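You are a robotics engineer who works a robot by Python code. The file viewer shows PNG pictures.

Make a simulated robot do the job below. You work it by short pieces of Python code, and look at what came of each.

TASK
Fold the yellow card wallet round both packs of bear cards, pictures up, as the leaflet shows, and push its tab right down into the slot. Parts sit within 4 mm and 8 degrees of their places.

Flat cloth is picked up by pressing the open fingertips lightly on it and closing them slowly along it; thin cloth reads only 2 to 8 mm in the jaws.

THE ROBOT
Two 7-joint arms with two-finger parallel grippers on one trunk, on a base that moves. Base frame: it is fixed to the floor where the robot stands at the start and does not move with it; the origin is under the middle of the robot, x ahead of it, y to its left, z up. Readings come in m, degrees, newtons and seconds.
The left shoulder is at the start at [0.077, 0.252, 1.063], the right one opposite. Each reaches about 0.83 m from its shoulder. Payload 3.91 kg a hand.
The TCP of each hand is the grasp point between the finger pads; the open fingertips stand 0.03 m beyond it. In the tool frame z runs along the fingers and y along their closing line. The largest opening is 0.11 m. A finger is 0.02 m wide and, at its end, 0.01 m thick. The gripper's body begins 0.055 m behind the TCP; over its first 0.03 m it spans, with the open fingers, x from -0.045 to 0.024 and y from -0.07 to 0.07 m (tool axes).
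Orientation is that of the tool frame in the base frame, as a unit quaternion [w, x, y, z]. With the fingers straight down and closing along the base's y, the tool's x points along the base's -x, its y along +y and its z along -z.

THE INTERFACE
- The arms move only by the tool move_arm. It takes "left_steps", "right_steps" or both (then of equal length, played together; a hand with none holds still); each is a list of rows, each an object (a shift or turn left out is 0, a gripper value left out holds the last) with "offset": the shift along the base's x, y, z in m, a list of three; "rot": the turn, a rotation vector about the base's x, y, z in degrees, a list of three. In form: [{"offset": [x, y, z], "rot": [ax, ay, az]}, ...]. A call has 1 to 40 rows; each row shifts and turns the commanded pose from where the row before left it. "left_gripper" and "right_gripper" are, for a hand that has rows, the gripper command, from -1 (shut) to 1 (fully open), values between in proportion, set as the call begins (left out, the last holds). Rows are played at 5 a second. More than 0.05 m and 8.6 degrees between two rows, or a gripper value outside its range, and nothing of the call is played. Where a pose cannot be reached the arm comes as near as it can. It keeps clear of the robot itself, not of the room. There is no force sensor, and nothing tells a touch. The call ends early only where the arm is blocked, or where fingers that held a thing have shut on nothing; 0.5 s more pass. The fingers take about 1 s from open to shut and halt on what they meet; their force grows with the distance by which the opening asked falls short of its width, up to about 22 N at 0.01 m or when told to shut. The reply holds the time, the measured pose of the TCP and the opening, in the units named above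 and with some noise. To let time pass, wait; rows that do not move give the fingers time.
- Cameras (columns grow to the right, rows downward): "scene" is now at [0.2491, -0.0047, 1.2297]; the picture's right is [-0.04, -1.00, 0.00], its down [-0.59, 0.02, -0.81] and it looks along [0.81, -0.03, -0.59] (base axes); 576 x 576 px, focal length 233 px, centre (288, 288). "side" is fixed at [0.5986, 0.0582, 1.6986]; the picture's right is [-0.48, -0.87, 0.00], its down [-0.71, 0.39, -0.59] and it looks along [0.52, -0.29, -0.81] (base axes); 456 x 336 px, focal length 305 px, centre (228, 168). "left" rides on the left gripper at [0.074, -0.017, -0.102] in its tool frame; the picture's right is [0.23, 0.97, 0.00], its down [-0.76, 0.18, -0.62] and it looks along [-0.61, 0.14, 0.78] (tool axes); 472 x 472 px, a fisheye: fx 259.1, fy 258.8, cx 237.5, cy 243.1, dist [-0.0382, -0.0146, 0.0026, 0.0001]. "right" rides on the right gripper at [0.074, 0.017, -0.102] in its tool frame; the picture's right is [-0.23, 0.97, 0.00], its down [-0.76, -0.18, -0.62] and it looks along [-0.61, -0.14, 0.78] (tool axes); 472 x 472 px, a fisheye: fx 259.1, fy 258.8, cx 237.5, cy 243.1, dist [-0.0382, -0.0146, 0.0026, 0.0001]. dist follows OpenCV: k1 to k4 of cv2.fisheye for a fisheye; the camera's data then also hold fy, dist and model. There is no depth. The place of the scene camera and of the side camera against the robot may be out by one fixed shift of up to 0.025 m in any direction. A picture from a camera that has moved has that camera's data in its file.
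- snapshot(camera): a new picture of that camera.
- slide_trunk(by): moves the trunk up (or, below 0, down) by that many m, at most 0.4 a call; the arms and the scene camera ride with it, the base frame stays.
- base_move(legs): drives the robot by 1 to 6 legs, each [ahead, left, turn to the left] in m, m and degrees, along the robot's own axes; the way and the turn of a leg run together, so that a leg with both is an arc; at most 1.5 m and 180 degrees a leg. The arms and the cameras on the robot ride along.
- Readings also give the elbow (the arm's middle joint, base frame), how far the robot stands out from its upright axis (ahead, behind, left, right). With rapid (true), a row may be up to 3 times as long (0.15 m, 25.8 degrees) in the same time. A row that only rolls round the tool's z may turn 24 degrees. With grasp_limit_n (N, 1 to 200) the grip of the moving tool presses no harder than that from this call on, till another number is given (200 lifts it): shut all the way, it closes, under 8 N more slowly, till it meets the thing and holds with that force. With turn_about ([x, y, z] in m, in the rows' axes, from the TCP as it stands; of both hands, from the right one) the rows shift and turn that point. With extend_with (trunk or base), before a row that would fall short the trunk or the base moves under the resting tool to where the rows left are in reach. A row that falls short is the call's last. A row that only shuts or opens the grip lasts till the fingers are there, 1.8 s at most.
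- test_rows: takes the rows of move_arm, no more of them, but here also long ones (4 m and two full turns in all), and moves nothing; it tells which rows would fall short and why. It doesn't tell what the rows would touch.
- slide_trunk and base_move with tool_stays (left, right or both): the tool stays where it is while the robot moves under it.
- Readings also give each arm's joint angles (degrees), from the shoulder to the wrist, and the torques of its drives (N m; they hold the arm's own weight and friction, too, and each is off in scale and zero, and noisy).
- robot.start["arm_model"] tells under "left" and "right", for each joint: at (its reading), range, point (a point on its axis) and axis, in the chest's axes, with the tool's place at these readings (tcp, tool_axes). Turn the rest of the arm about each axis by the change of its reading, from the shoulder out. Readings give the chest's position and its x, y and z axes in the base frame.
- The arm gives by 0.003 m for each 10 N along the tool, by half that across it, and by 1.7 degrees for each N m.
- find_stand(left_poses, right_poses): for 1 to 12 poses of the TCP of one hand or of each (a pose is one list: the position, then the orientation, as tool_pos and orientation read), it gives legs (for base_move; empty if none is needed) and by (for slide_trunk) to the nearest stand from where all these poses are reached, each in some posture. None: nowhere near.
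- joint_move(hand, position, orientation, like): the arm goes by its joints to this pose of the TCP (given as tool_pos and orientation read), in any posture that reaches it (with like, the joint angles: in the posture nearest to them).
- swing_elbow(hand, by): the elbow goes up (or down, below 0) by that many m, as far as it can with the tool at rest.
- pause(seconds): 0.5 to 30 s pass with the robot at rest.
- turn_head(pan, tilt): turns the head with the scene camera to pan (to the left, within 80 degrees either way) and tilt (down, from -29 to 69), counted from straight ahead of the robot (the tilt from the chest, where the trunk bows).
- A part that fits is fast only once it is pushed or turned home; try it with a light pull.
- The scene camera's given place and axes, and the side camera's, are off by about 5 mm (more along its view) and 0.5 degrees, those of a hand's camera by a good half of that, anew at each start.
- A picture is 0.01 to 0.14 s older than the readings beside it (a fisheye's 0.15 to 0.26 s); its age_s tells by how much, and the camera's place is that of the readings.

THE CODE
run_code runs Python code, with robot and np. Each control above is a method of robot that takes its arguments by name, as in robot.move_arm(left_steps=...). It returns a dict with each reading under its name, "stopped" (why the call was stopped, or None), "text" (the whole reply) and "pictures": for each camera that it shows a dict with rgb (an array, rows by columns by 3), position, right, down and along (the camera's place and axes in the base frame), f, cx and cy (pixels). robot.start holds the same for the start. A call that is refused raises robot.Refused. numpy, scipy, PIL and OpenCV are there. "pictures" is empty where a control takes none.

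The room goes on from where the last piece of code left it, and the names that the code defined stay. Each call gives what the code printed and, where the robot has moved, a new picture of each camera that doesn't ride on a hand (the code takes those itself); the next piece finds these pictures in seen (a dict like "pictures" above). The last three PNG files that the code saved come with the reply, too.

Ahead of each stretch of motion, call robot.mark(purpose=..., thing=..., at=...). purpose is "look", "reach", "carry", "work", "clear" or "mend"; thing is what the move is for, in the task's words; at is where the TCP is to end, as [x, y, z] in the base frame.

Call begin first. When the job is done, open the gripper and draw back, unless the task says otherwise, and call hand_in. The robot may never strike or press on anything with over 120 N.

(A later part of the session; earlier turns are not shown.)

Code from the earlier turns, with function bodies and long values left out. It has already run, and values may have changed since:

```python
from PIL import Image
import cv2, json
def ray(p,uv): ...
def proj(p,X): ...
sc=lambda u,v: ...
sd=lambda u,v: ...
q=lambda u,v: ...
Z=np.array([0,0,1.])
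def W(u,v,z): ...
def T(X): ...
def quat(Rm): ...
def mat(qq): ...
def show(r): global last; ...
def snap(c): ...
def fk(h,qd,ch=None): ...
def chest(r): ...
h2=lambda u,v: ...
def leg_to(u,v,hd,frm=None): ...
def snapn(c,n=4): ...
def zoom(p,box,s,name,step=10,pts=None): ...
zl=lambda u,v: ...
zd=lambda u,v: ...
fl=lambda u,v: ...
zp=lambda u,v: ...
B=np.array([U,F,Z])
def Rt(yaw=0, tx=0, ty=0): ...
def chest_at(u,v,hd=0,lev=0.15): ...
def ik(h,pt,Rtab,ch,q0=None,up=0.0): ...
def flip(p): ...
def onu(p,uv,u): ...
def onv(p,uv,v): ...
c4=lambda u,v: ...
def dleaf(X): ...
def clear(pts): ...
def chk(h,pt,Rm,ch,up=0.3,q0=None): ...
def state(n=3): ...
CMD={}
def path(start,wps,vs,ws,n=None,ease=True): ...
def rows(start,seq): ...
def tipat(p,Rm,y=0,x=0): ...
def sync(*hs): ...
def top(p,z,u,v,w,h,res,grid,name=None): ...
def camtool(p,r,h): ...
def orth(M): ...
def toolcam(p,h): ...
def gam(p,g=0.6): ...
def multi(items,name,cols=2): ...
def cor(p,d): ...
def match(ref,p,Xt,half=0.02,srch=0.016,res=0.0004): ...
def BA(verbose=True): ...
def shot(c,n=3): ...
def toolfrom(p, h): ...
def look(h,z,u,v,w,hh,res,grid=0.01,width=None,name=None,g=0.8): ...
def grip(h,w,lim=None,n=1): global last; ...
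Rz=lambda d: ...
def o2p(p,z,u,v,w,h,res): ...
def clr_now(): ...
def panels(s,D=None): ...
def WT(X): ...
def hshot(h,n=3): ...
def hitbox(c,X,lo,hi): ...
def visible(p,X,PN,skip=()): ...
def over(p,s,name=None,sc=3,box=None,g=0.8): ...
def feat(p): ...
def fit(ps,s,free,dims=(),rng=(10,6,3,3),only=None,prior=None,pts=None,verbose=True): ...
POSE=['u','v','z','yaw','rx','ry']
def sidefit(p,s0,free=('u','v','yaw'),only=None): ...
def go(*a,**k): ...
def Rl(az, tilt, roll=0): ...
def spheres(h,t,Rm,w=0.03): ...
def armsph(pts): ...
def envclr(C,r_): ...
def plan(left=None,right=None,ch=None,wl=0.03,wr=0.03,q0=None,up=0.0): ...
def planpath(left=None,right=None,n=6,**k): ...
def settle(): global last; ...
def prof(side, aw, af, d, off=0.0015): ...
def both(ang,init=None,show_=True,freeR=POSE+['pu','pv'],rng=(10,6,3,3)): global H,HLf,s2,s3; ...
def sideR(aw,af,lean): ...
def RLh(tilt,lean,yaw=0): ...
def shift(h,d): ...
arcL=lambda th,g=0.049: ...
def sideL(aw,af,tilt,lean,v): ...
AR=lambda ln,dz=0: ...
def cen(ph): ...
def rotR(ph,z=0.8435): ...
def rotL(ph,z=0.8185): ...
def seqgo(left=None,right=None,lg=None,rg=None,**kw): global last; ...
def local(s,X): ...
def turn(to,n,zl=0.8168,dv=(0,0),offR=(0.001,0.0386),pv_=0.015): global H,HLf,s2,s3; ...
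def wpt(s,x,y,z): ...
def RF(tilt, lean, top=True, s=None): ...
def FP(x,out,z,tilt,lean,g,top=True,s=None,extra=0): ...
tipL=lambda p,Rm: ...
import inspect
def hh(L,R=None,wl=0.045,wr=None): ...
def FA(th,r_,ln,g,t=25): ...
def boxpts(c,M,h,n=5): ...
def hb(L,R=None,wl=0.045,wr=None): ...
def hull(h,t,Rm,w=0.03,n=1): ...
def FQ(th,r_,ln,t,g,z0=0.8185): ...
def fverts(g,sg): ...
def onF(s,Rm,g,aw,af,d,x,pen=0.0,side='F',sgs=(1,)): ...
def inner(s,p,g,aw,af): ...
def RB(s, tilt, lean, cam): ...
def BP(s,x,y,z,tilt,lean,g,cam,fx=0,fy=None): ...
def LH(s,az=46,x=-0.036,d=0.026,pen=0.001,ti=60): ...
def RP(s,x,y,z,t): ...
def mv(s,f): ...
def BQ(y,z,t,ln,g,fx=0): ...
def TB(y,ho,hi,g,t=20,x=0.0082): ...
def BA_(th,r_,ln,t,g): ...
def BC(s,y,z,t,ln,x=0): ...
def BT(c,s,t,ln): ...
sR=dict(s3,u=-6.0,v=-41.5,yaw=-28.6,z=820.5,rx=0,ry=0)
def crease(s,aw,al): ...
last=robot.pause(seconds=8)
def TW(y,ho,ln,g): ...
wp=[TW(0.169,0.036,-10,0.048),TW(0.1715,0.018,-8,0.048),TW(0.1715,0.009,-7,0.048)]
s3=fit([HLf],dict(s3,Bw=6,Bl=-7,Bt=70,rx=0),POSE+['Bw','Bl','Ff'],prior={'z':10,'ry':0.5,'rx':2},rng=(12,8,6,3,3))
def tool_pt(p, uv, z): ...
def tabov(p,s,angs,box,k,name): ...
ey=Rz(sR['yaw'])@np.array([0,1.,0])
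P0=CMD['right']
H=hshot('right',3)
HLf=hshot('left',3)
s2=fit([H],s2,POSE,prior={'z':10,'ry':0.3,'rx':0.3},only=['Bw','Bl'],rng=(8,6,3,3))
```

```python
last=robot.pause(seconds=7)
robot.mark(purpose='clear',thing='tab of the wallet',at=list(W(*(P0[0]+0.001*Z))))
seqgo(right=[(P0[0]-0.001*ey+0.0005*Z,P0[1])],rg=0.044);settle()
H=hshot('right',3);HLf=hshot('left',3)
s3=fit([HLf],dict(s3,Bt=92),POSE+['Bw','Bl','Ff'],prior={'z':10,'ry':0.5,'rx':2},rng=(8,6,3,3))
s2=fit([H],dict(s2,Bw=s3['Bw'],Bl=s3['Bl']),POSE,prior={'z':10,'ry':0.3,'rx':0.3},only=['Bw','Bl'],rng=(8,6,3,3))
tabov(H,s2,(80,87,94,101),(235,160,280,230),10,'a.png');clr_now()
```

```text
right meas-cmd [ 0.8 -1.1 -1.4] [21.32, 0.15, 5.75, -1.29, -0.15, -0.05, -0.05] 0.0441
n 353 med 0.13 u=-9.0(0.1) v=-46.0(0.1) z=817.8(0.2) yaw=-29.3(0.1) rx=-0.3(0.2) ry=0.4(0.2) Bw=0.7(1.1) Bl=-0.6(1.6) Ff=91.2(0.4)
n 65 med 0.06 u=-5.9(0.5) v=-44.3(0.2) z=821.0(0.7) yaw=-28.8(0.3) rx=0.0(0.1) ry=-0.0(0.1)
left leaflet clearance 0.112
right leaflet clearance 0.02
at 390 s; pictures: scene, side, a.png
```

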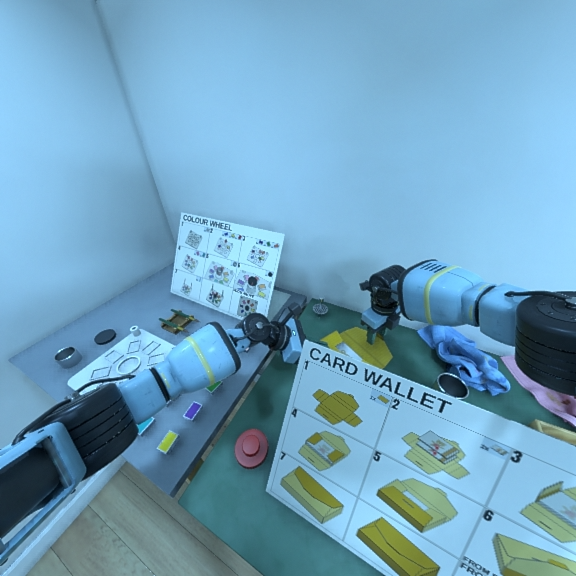

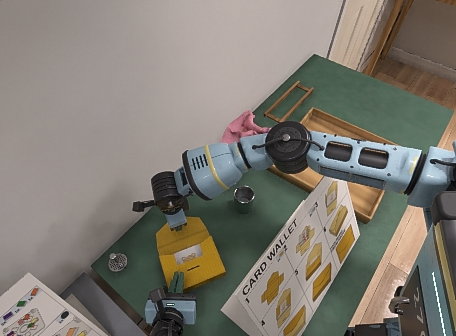

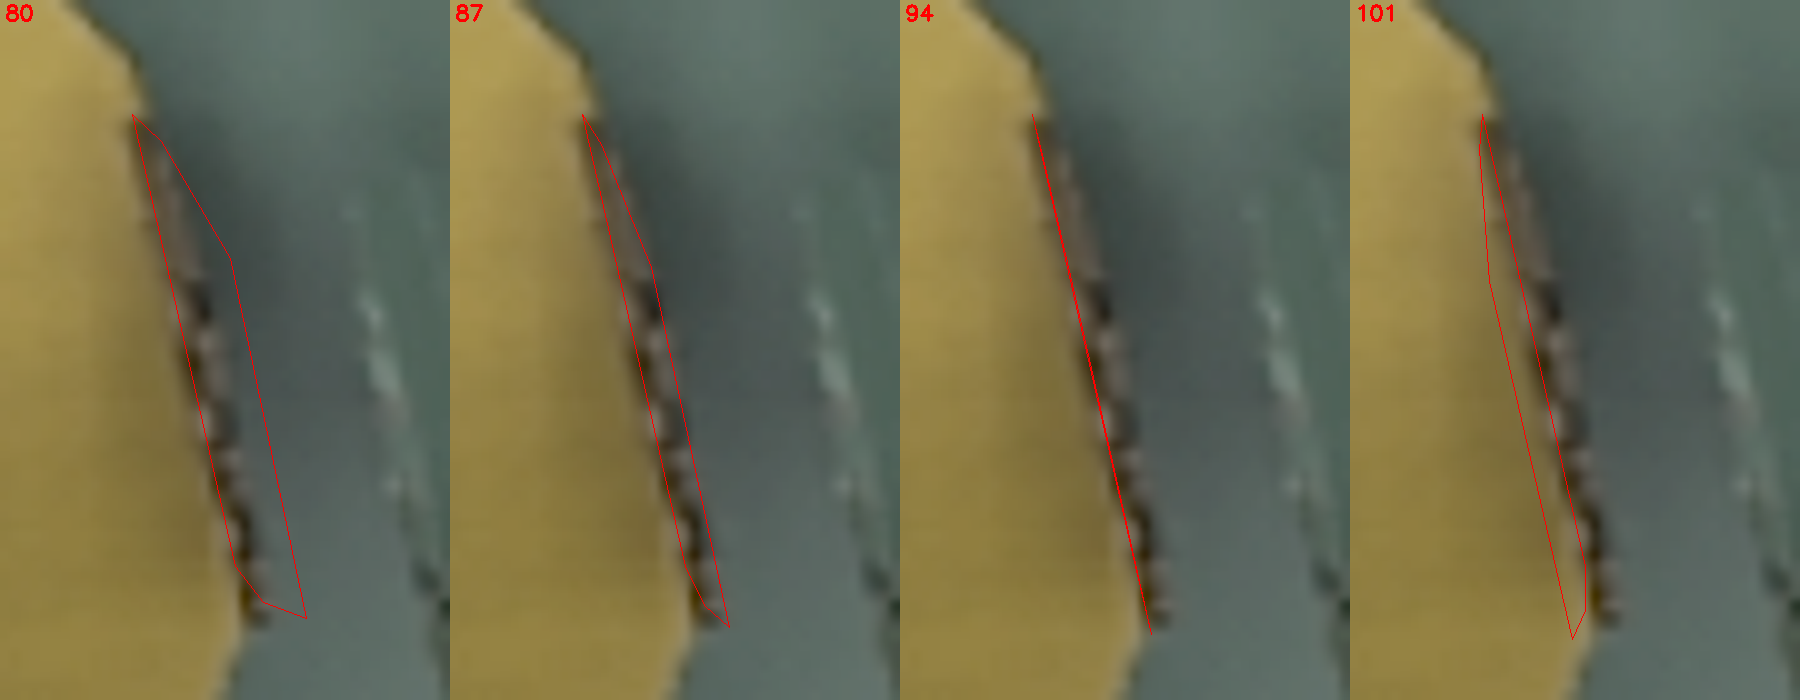

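```python
sR=dict(sR,u=-6.5,v=-44.6,yaw=-28.9)
def TP(y,ho,t,ln,g,x=0): return BP(sR,x,y,0.8212+ho,t,ln,g,-1)
wp=[TP(0.167,0.019,8,1,0.044),TP(0.158,0.025,16,10,0.044)]
for p in wp: print(round(hull('right',*p,0.044)[:,1].max(),3),end=' ');plan(None,p,wl=0.003,wr=0.044)
robot.mark(purpose='reach',thing='lid, from behind its tip',at=list(W(*wp[-1][0])))
go(right=wp,vs=0.008,ws=6,quiet=True);settle();clr_now()
H=hshot('right',3);HLf=hshot('left',3)
s3=fit([HLf],dict(s3,Bw=20,Bl=3,Bt=92),POSE+['Bw','Bl','Ff'],prior={'z':10,'ry':0.5,'rx':1},rng=(14,10,6,3,3));over(HLf,s3,'b.png')
s2=fit([H],dict(s2,Bw=s3['Bw'],Bl=s3['Bl'],Bt=92),POSE,prior={'z':10,'ry':0.3,'rx':0.3},only=['Bw','Bl'],rng=(8,6,3,3));over(H,s2,'a.png')
print(local(dict(sR,z=821.2),panels(s2)['Bt'][:2].mean(0)))
```

```text
0.152 r [  98.   29. -105.   54.  -82.   62.  -10.]  {'leaf': 33, 'wall': 27} | hands 142
0.156 r [  96.   34. -101.   57.  -73.   57.  -16.]  {'leaf': 29, 'wall': 23, 'cloth': 33} | hands 160
right cmd [0.069  0.0751 0.8784] meas-cmd mm [-0.9  0.3  0.7]
left leaflet clearance 0.112
right leaflet clearance 0.02
n 348 med 0.13 u=-9.5(0.1) v=-46.6(0.1) z=817.9(0.2) yaw=-29.2(0.1) rx=-0.2(0.2) ry=0.4(0.2) Bw=10.4(1.2) Bl=0.5(1.8) Ff=91.4(0.4)
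n 60 med 0.05 u=-8.3(0.5) v=-45.7(0.3) z=820.4(0.9) yaw=-28.8(0.4) rx=0.0(0.1) ry=-0.0(0.1)
[ -1.2 157.5  18.9]
at 392 s; pictures: scene, side, b.png, a.png
```

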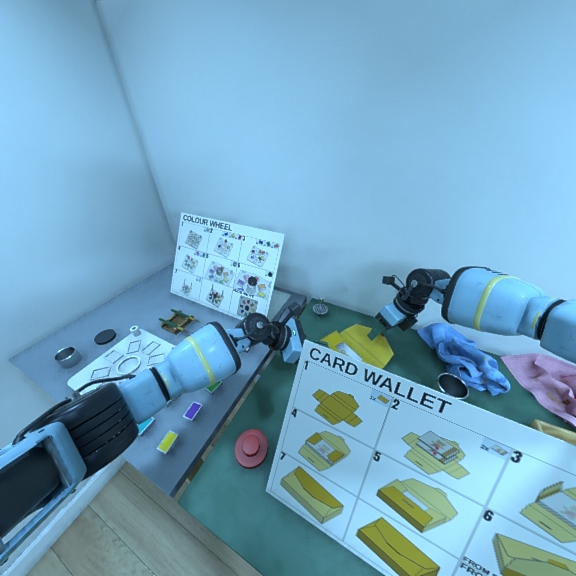

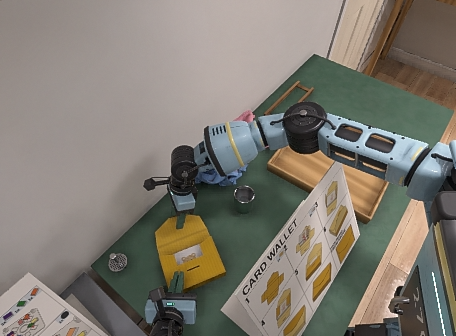

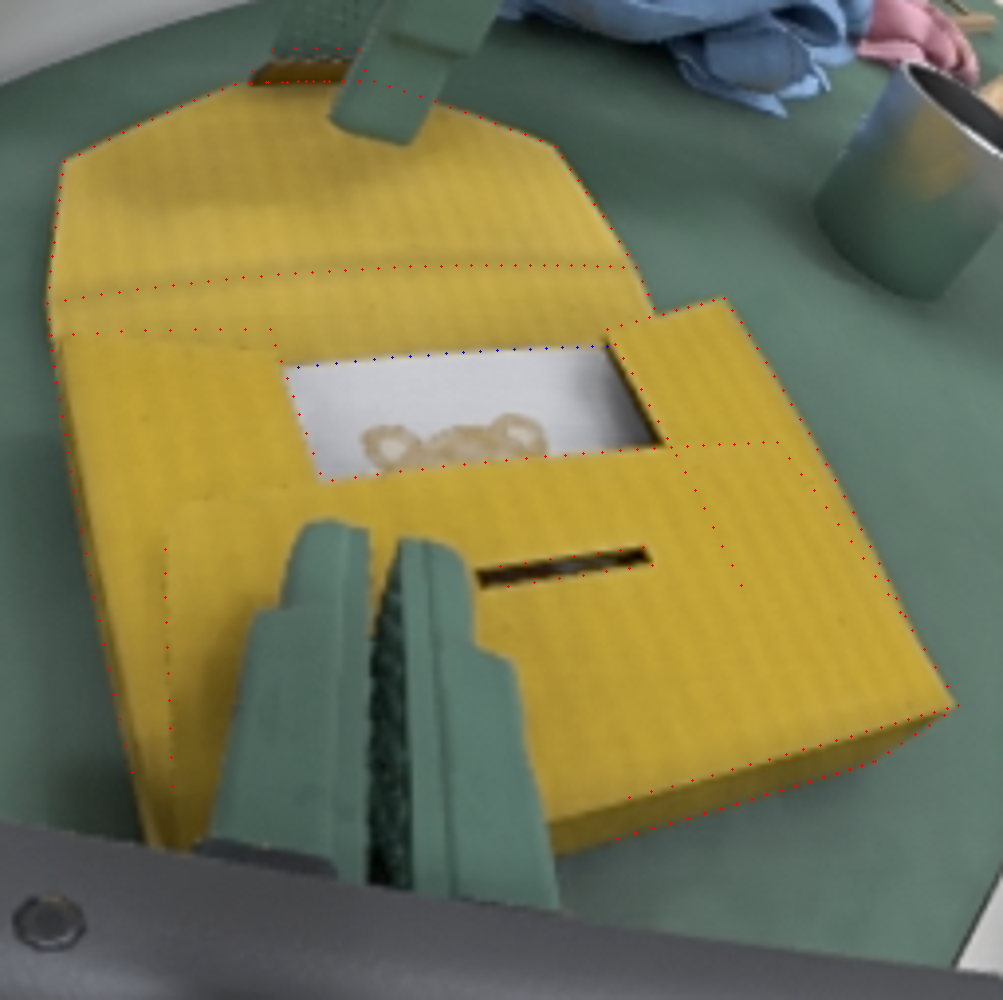

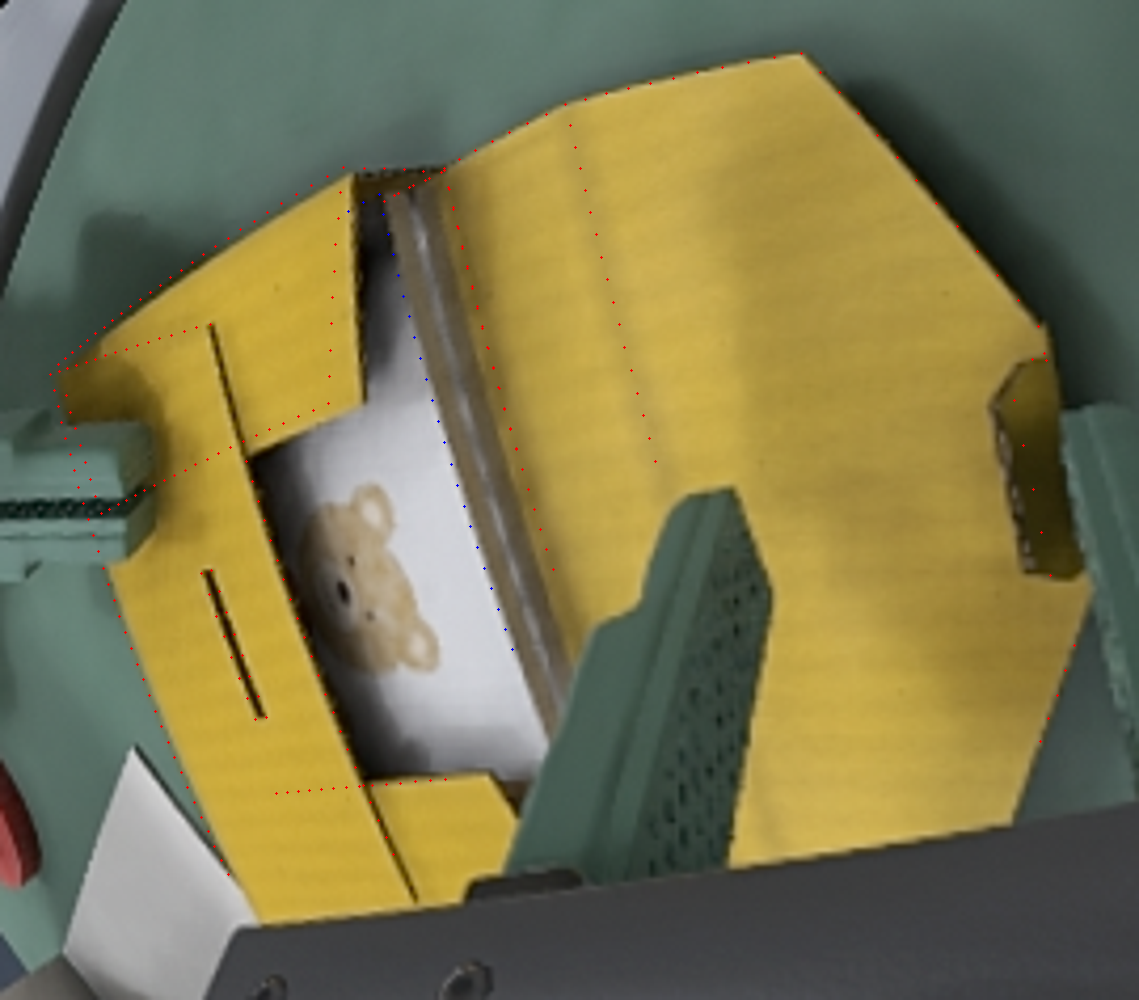

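```python
wp=[TP(0.1595,0.018,19,10,0.056),TP(0.1575,0.008,22,10,0.056)]
robot.mark(purpose='reach',thing='lid, from behind its tip',at=list(W(*wp[-1][0])))
last=robot.swing_elbow(hand='right',by=0.03);clr_now()
for p in wp: print(round(hull('right',*p,0.056)[:,1].max(),3),end=' ');plan(None,p,wl=0.003,wr=0.056)
go(right=wp,rg=0.056,vs=0.008,ws=6,quiet=True);settle();clr_now();show(last)
H=hshot('right',3);HLf=hshot('left',3)
s3=fit([HLf],s3,POSE+['Bw','Bl','Ff','Bt'],prior={'z':10,'ry':0.5,'rx':1},rng=(10,6,3,3));over(HLf,s3,'b.png')
s2=fit([H],dict(s2,Bw=s3['Bw'],Bl=s3['Bl'],Bt=92),POSE,prior={'z':10,'ry':0.3,'rx':0.3},only=['Bw','Bl'],rng=(8,6,3,3))
tabov(H,s2,(85,92,99,106),(255,175,300,245),10,'a.png')
print(local(dict(sR,z=821.2),panels(s2)['Bt'][:2].mean(0)))
```

```text
left leaflet clearance 0.112
right leaflet clearance 0.047
0.148 r [ 102.   34. -117.   61.  -61.   47.  -18.]  {'wall': 31, 'cloth': 28} | hands 155
0.142 r [ 101.   35. -117.   63.  -61.   42.  -19.]  {'wall': 36, 'cloth': 21} | hands 151
right cmd [0.0685 0.0679 0.8615] meas-cmd mm [-0.3 -0.4 -0.2]
left leaflet clearance 0.112
right leaflet clearance 0.038
stopped: None  t 395.0
left T [-0.0732 -0.0581  0.8747] w 0.0031 x [0.395 0.295 0.87 ] z [ 0.696  0.521 -0.493] elb [-0.276 -0.453  1.024]
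   q [68.4, 8.2, -65.5, 57.9, -79.2, 40.8, -63.2] tq [15.12, -1.47, 3.02, 4.04, -0.31, 0.57, 0.06]
right T [0.0679 0.0675 0.8612] w 0.0563 x [-0.782  0.503  0.368] z [-0.407  0.035 -0.913] elb [ 0.341 -0.131  1.177]
   q [100.4, 35.6, -116.0, 62.7, -61.2, 42.6, -18.9] tq [20.03, 0.24, 7.23, -1.28, 0.18, -0.3, -0.05]
base [ 0.1092 -0.602 ] 49.8 trunk [-0.473, 0.041] out [0.685, 0.28, 0.353, 0.499] chest [ 0.1004 -0.5897  1.2251] [0.1838, 0.2163, 0.9589]
n 359 med 0.12 u=-9.7(0.1) v=-46.8(0.1) z=818.0(0.2) yaw=-29.2(0.1) rx=-0.2(0.2) ry=0.4(0.2) Bw=9.7(1.2) Bl=0.2(1.7) Ff=91.4(0.4) Bt=96.0(2.7)
n 59 med 0.11 u=-8.7(0.6) v=-44.8(0.3) z=821.0(0.8) yaw=-29.0(0.4) rx=0.0(0.2) ry=-0.0(0.2)
[ -1.7 158.4  17.9]
at 395 s; pictures: scene, side, b.png, a.png
```

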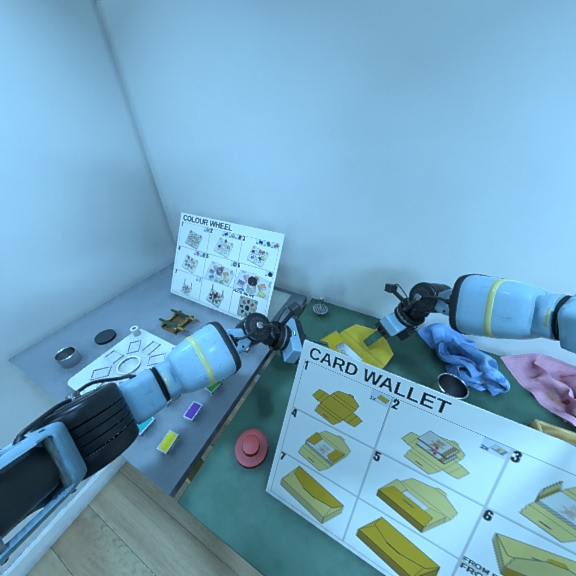

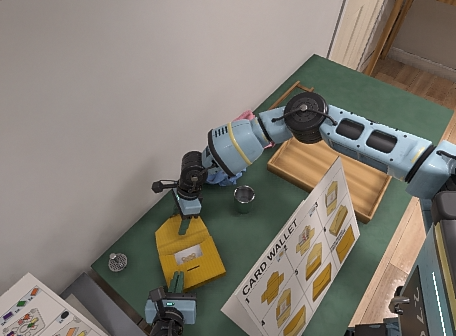

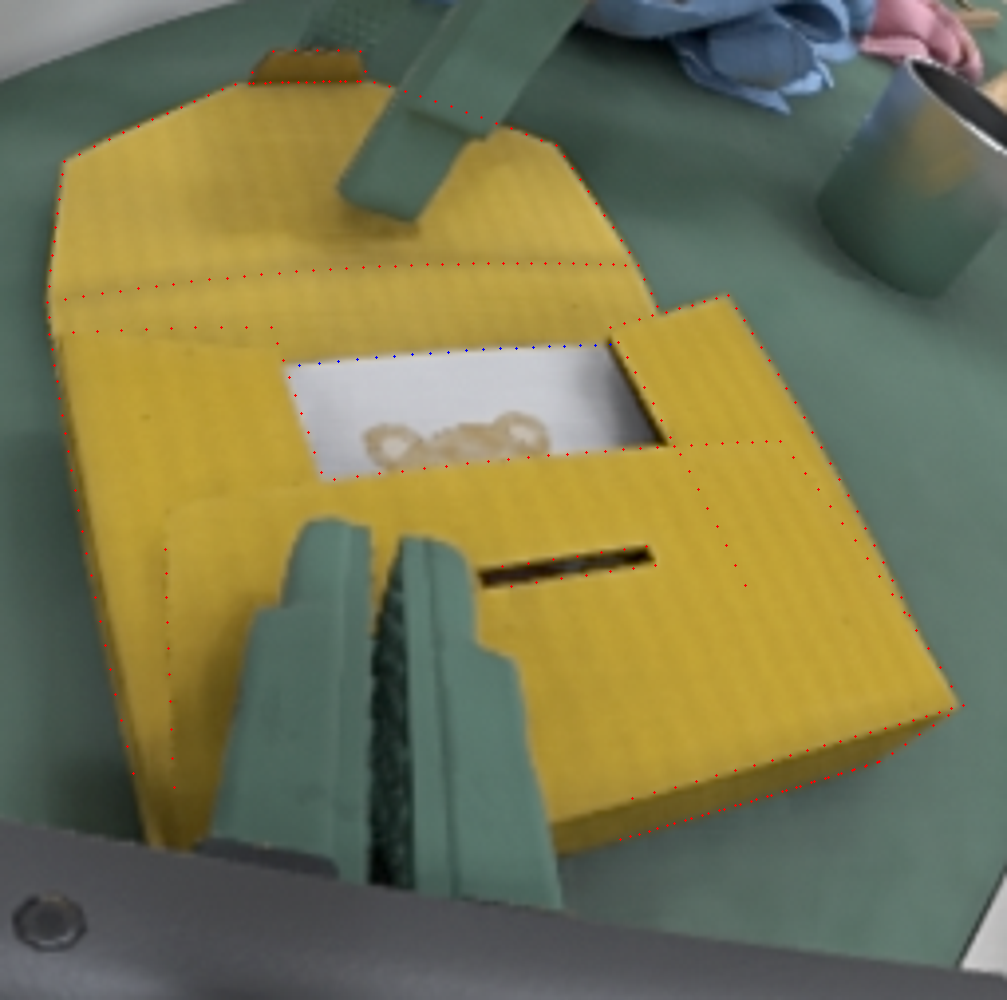

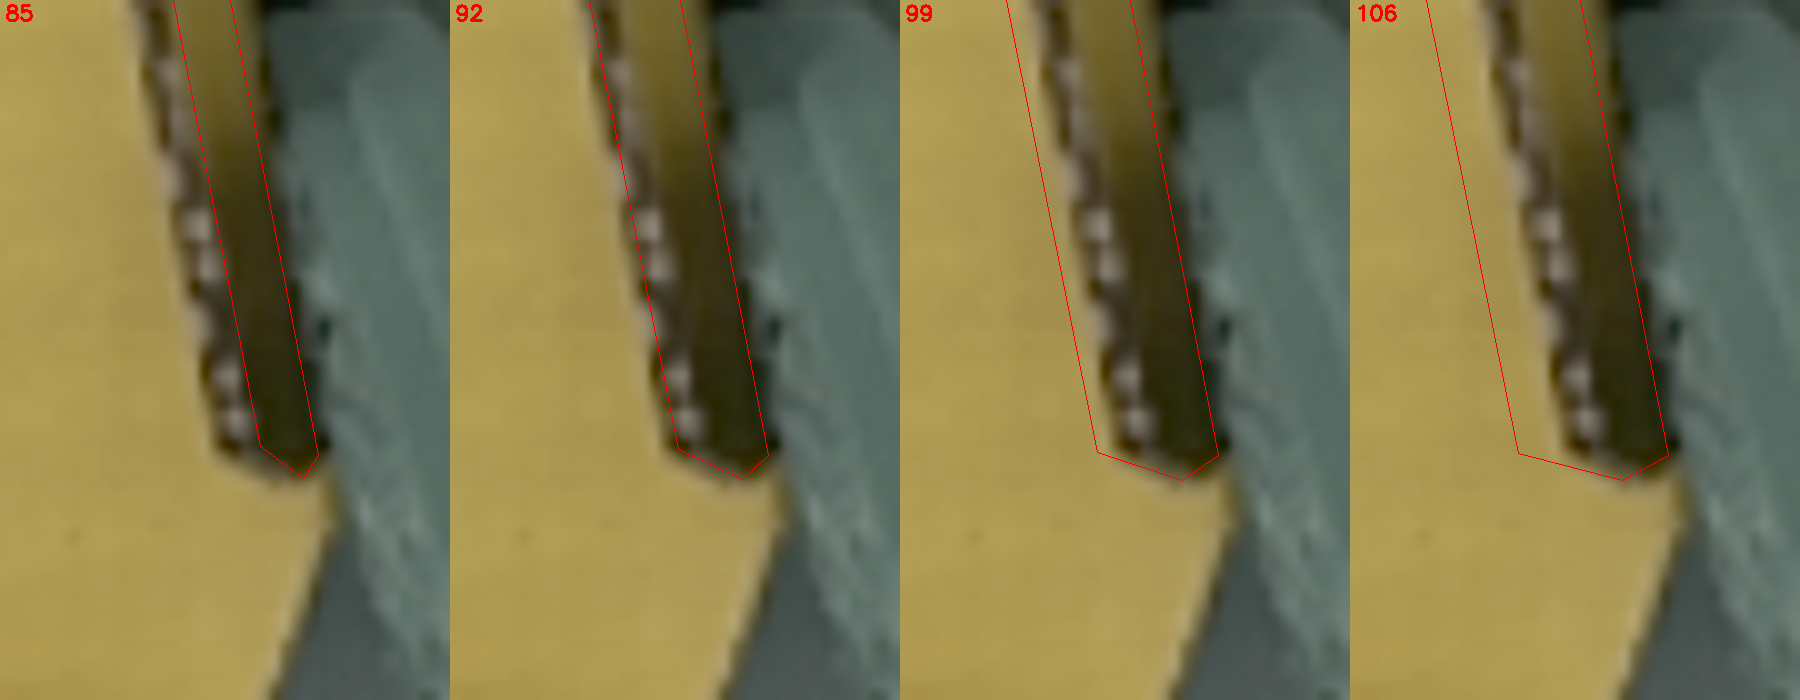

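```python
sR=dict(sR,u=-8.3,v=-44.9,yaw=-29.0,z=821.5)
def onTip(aw,al,e,bias,t,ln,g,x):
    o,z=prof('B',aw,al,0.073,0.0007); r_=np.hypot(o,z); k=1-bias/r_; a=np.radians(ln)
    return TP(0.056+o*k-e*np.sin(a),0.0008+z*k-e*np.cos(a),t,ln,g,x)
g=0.056
wp=[onTip(*a,g,0.002) for a in ((10.5,0,0.0105,0.003,22,10),(20,5,0.011,0.0035,22,15),(32,13,0.013,0.0035,22,19),(45,22,0.016,0.002,20,19))]
wp+=[onF(sR,RB(sR,t,ln,-1),g,aw,al,d,x,side='B') for aw,al,d,t,ln,x in ((60,32,0.053,16,16,0.011),(76,44,0.052,9,10,0.011),(86,56,0.052,3,4,0.009))]
for p in wp: print(round(hull('right',*p,0.056)[:,1].max(),3),hb(CMD['left'],p,0.003,g),end=' ');plan(None,p,wl=0.003,wr=g)
robot.mark(purpose='work',thing='back wall and lid, folded over',at=list(W(*wp[-1][0])))
go(right=wp[0],vs=0.002,quiet=True)
go(right=wp[1:],vs=0.012,quiet=True);settle();clr_now();show(last)
H=hshot('right',3);HLf=hshot('left',3)
s3=fit([HLf],dict(s3,Bw=86,Bl=56,Bt=92),POSE+['Bw','Bl','Ff'],prior={'z':10,'ry':0.5,'rx':1},rng=(14,10,6,3,3));over(HLf,s3,'b.png')
s2=fit([H],dict(s3,u=s3['u']+1,v=s3['v']+1.5,z=821),POSE+['Bw','Bl'],prior={'z':10,'ry':0.5,'rx':0.5},rng=(10,8,6,3,3));over(H,s2,'a.png')
```

```text
0.139 111 r [ 101.   36. -116.   64.  -62.   42.  -17.]  {'wall': 39, 'cloth': 23} | hands 149
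0.145 103 r [ 101.   37. -113.   64.  -58.   47.  -20.]  {'wall': 34, 'cloth': 32} | hands 154
0.138 95 r [ 103.   39. -111.   67.  -57.   50.  -17.]  {} | hands 149
0.117 83 r [ 106.   39. -112.   73.  -60.   51.  -10.]  {} | hands 133
0.087 71 r [ 109.   38. -114.   80.  -66.   52.   -1.]  {} | hands 107
0.052 50 r [ 113.   31. -118.   82.  -72.   56.   10.]  {} | hands 70
0.026 35 r [ 111.   26. -116.   82.  -79.   62.   18.]  {} | hands 48
right cmd [0.0677 0.0649 0.862 ] meas-cmd mm [ 0.2  0.5 -0.5]
right cmd [-0.0047 -0.0561  0.9204] meas-cmd mm [-0.9 -1.3 -0.1]
left leaflet clearance 0.113
right leaflet clearance 0.09
stopped: None  t 401.2
left T [-0.073  -0.0582  0.8746] w 0.0031 x [0.39  0.294 0.872] z [ 0.698  0.523 -0.489] elb [-0.273 -0.454  1.023]
   q [68.2, 8.1, -65.5, 57.7, -79.1, 40.8, -63.4] tq [15.1, -1.46, 2.84, 4.35, -0.26, 0.55, 0.09]
right T [-0.0067 -0.0564  0.9189] w 0.056 x [-0.872  0.487  0.056] z [-0.083 -0.035 -0.996] elb [ 0.27  -0.129  1.25 ]
   q [115.5, 22.8, -125.2, 81.7, -71.9, 56.4, 16.3] tq [19.41, -0.49, 7.84, -1.3, 0.31, -0.32, -0.07]
base [ 0.1092 -0.602 ] 49.8 trunk [-0.473, 0.041] out [0.633, 0.28, 0.352, 0.439] chest [ 0.0999 -0.5903  1.2251] [0.1827, 0.2148, 0.9594]
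n 332 med 0.19 u=-11.0(0.2) v=-49.6(0.1) z=817.8(0.3) yaw=-30.2(0.2) rx=-0.5(0.3) ry=0.4(0.2) Bw=88.7(0.5) Bl=49.8(0.7) Ff=91.4(0.4)
n 235 med 0.06 u=-9.1(0.1) v=-49.9(0.2) z=820.4(0.3) yaw=-29.7(0.1) rx=-0.4(0.3) ry=0.3(0.2) Bw=87.0(0.5) Bl=49.1(2.2)
at 401 s; pictures: scene, side, b.png, a.png
```

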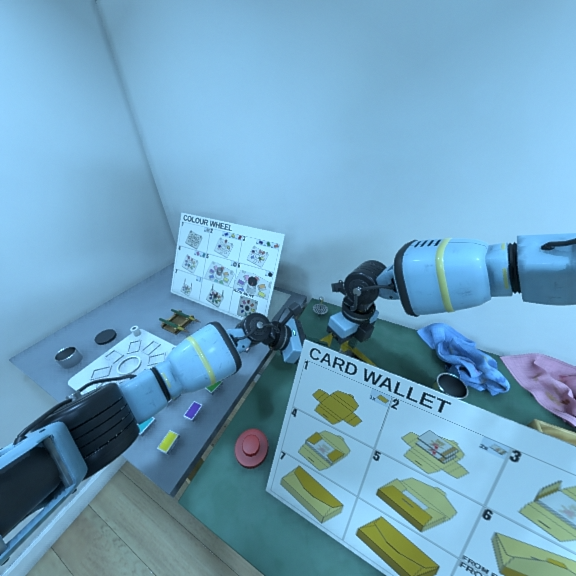

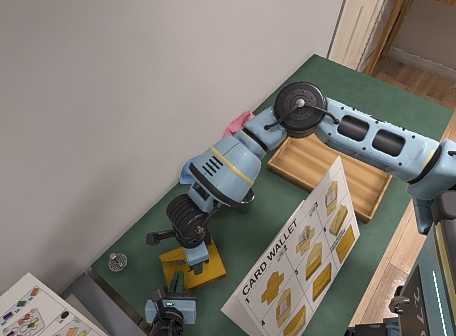

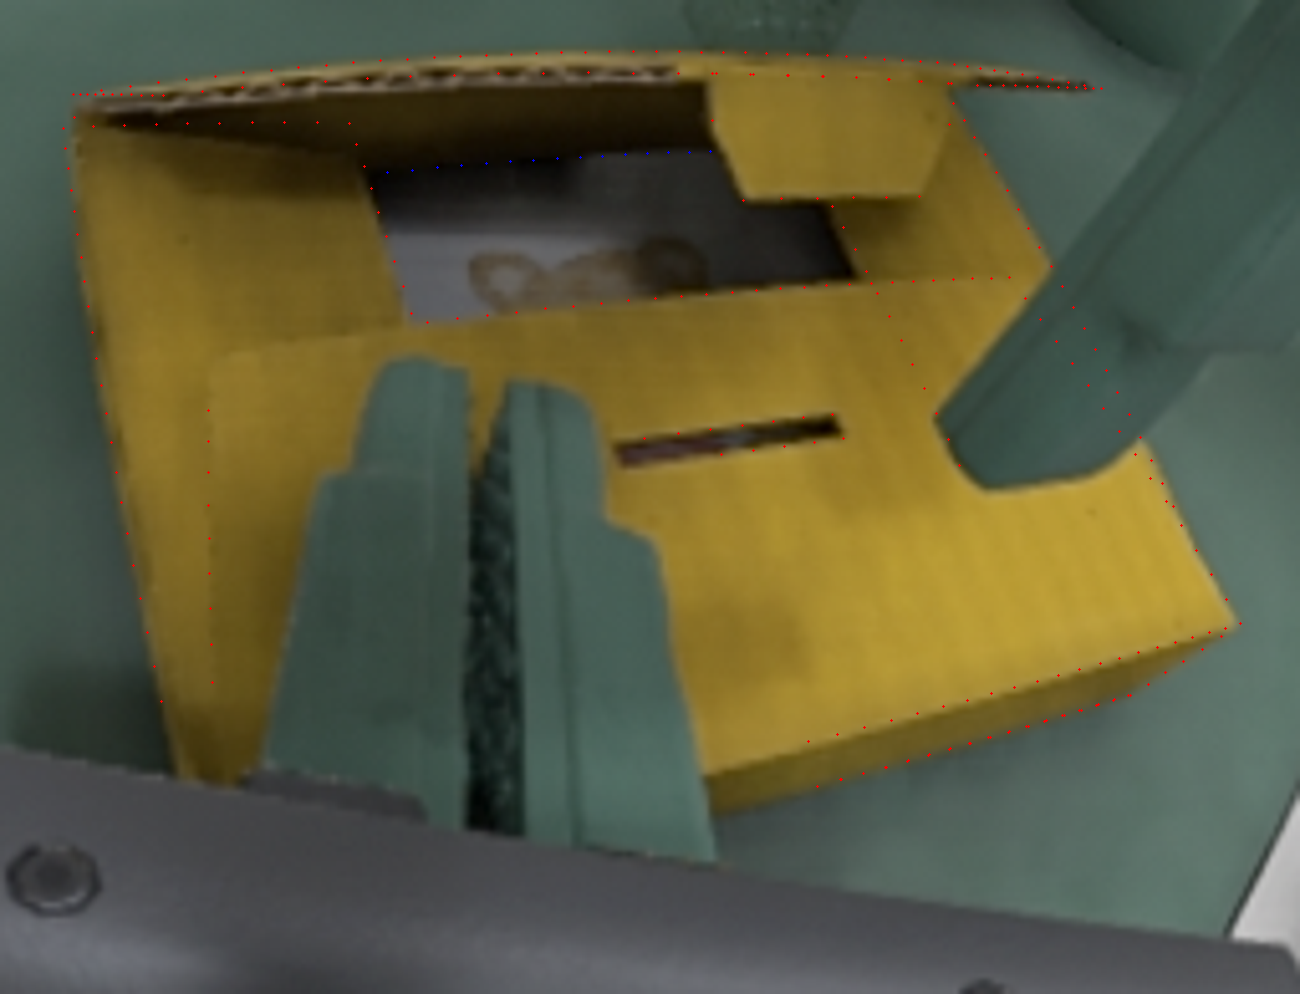

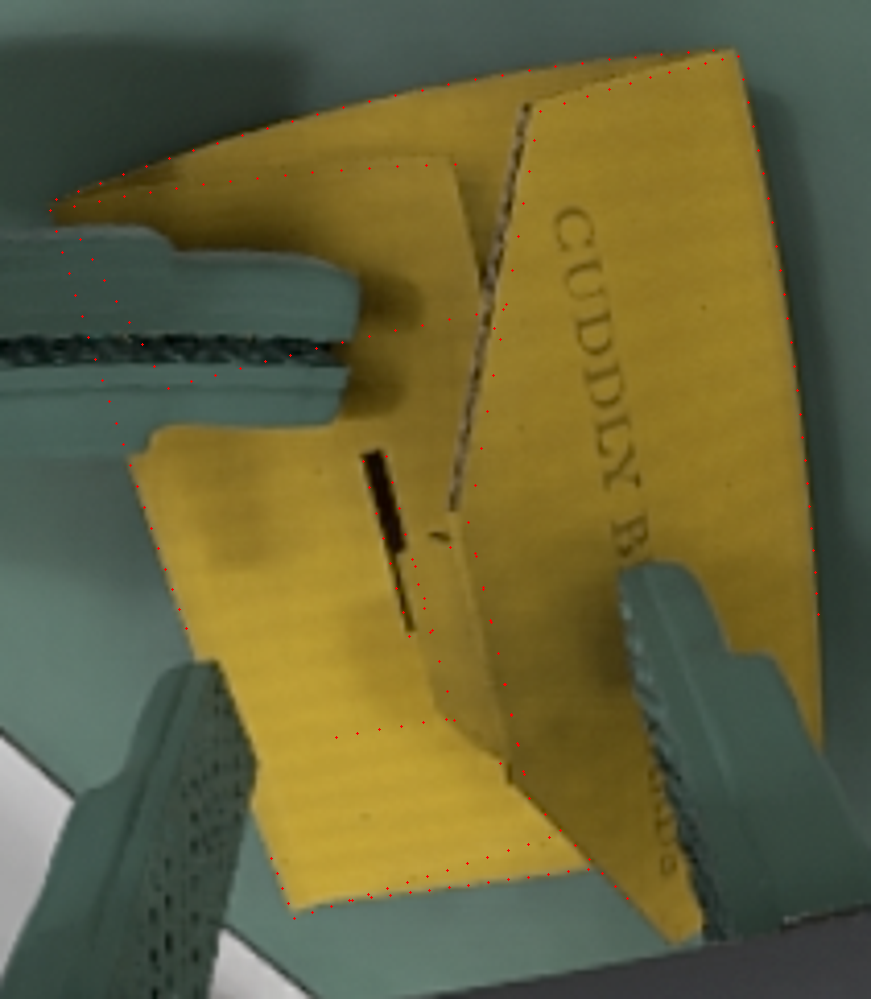

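```python
sR=dict(sR,u=-9.3,v=-49.5,yaw=-29.8,z=821.2)
g=0.032
p=onF(sR,RB(sR,0,-2,-1),g,87,78,0.051,0.007,side='B')
eyL=Rz(sR['yaw'])@np.array([0,1.,0]);exL=Rz(sR['yaw'])@np.array([1.,0,0])
L=shift('left',-0.005*eyL-0.002*exL+0.0012*Z)
print(hb(L,p,0.003,g));plan(L,p,wl=0.003,wr=g)
robot.mark(purpose='work',thing='tab, brought to the slot',at=list(W(*p[0])))
go(left=L,right=p,rg=g,vs=0.007,quiet=True);settle()
def look2(init):
    global H,HLf,s2,s3
    H=hshot('right',3);HLf=hshot('left',3)
    s3=fit([HLf],dict(s3,**init),POSE+['Bw','Bl','Fw','Ff'],prior={'z':10,'ry':0.5,'rx':1},rng=(10,6,3,3))
    multi([(gam(H,0.75),(150,110,290,250),6,None),(gam(HLf,0.75),(210,100,350,240),6,None)],'a.png')
look2(dict(Bw=88,Bl=77));over(HLf,s3,'b.png')
```

```text
27
l [ 68.   9. -66.  59. -80.  41. -62.]  {} | r [ 114.   19. -126.   80.  -78.   59.   23.]  {} | hands 34
left cmd [-0.0771 -0.0619  0.873 ] meas-cmd mm [1.  0.1 3.3]
right cmd [-0.0082 -0.0617  0.8987] meas-cmd mm [-1.3 -2.2 -0.8]
n 235 med 0.09 u=-11.1(0.3) v=-49.6(0.2) z=817.2(0.7) yaw=-30.2(0.2) rx=-0.4(0.4) ry=0.3(0.3) Bw=87.9(1.4) Bl=76.1(1.3) Fw=90.2(1.1) Ff=84.3(2.1)
at 403 s; pictures: scene, side, a.png, b.png
```

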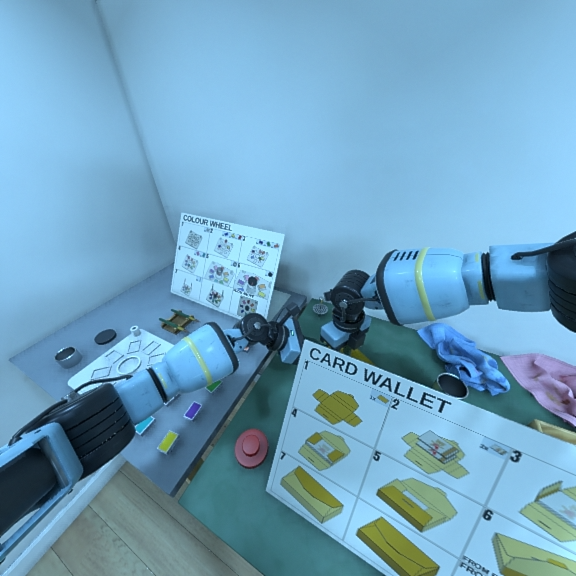

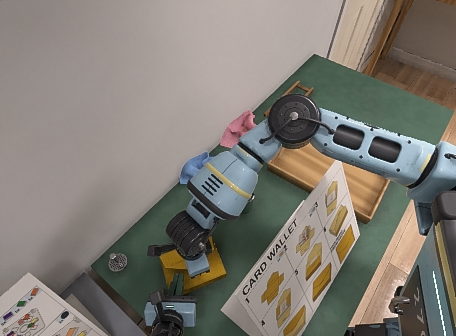

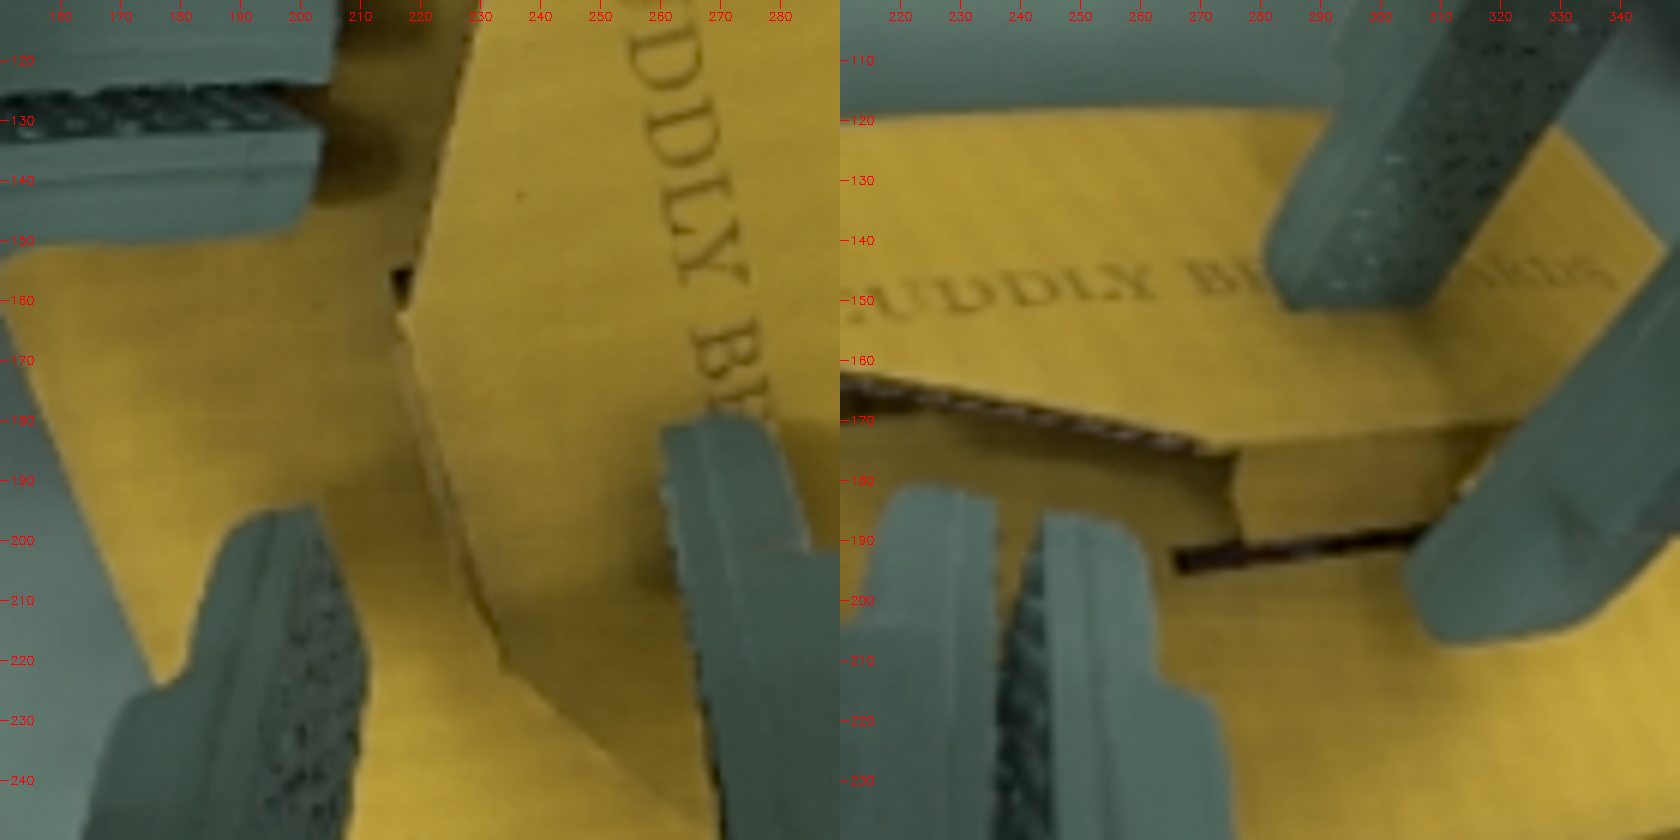

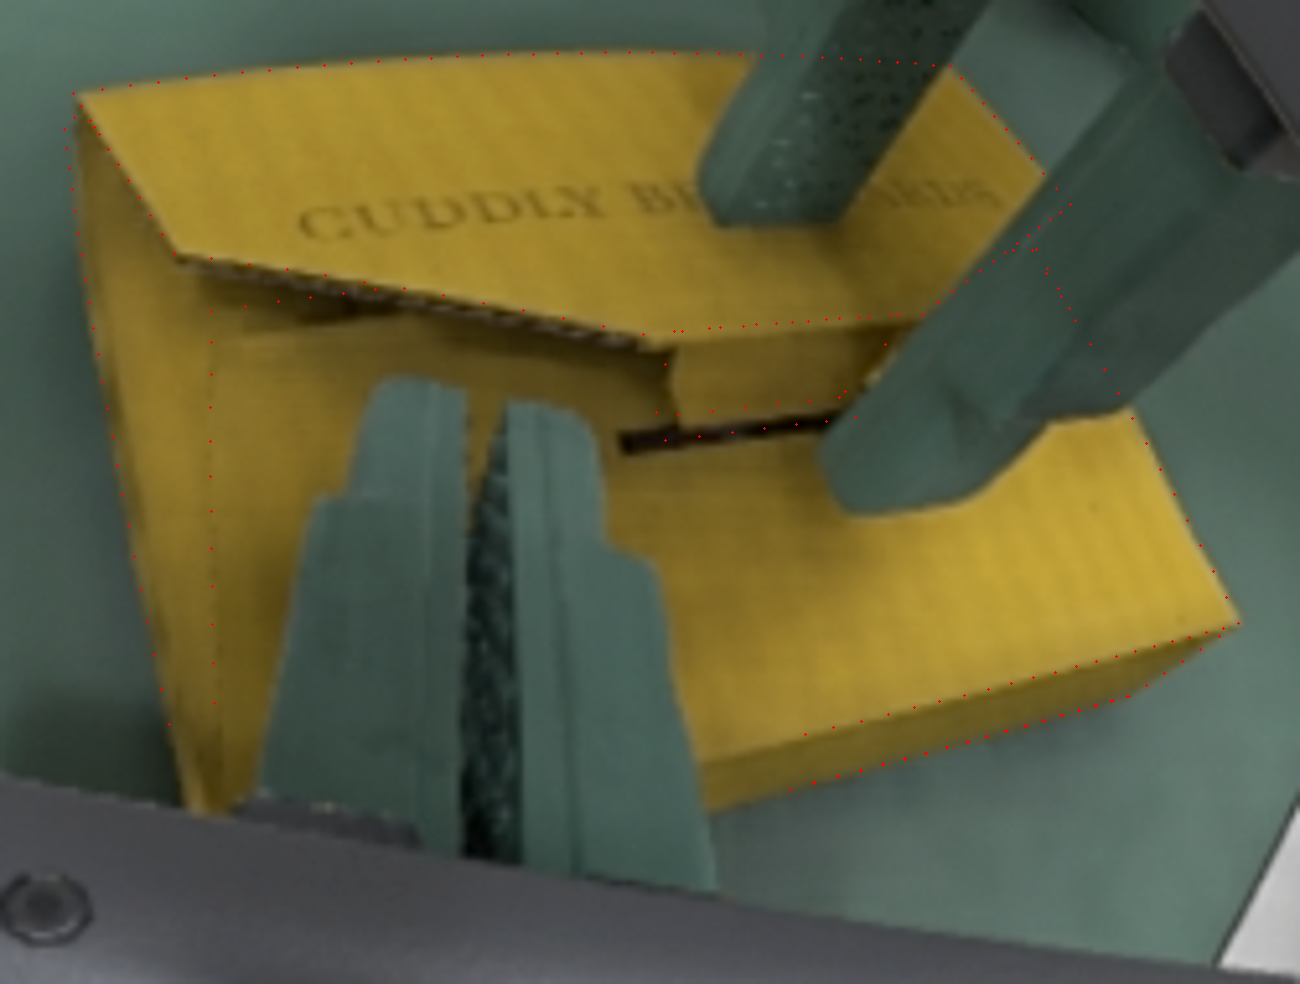

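```python
def onx(p,uv,s,x):
    o,d=ray(p,uv);o=Rz(-s['yaw'])@(T(o)*1000-[s['u'],s['v'],s['z']]);d=Rz(-s['yaw'])@(B@d);return (o+d*(x-o[0])/d[0]).round(1)
def onh(p,uv,s,z):
    o,d=ray(p,uv);o=Rz(-s['yaw'])@(T(o)*1000-[s['u'],s['v'],s['z']]);d=Rz(-s['yaw'])@(B@d);return (o+d*(z-o[2])/d[2]).round(1)
print('slot',onh(HLf,(266,196),s3,31.5),onh(HLf,(265.3,191.7),s3,31.5))
for z in (33,35,37,39): print('tab',onh(HLf,(277,190.3),s3,z))
print('R slot',onh(H,(215,155),sR,30.5))
for z in (33,35,37,39): print('R tab',onh(H,(215.3,166),sR,z),onh(H,(221,190),sR,z))
```

```text
slot [-17.2 -15.5  31.5] [-16.6 -12.3  31.5]
tab [ -8.8 -13.2  33. ]
tab [ -9.9 -14.3  35. ]
tab [-11.1 -15.4  37. ]
tab [-12.2 -16.5  39. ]
R slot [-18.7 -14.6  30.5]
R tab [-12.6 -16.   33. ] [  4.1 -16.9  33. ]
R tab [-13.3 -15.7  35. ] [  3.1 -16.6  35. ]
R tab [-14.  -15.4  37. ] [  2.2 -16.3  37. ]
R tab [-14.7 -15.1  39. ] [  1.3 -16.   39. ]
at 403 s; pictures: none, as the robot has not moved
```

```python
p=shift('right',0.0027*eyL-0.0038*Z)
robot.mark(purpose='work',thing='tab, brought to the slot',at=list(W(*p[0])))
go(right=p,vs=0.002,quiet=True);settle()
def look3():
    global H,HLf
    H=hshot('right',3);HLf=hshot('left',3)
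    multi([(gam(H,0.7),(180,140,270,230),9,None),(gam(HLf,0.7),(245,140,335,230),9,None)],'a.png')
look3()
```

```text
right cmd [-0.0069 -0.0594  0.8949] meas-cmd mm [-2.  -1.1  0.3]
at 405 s; pictures: scene, side, a.png
```

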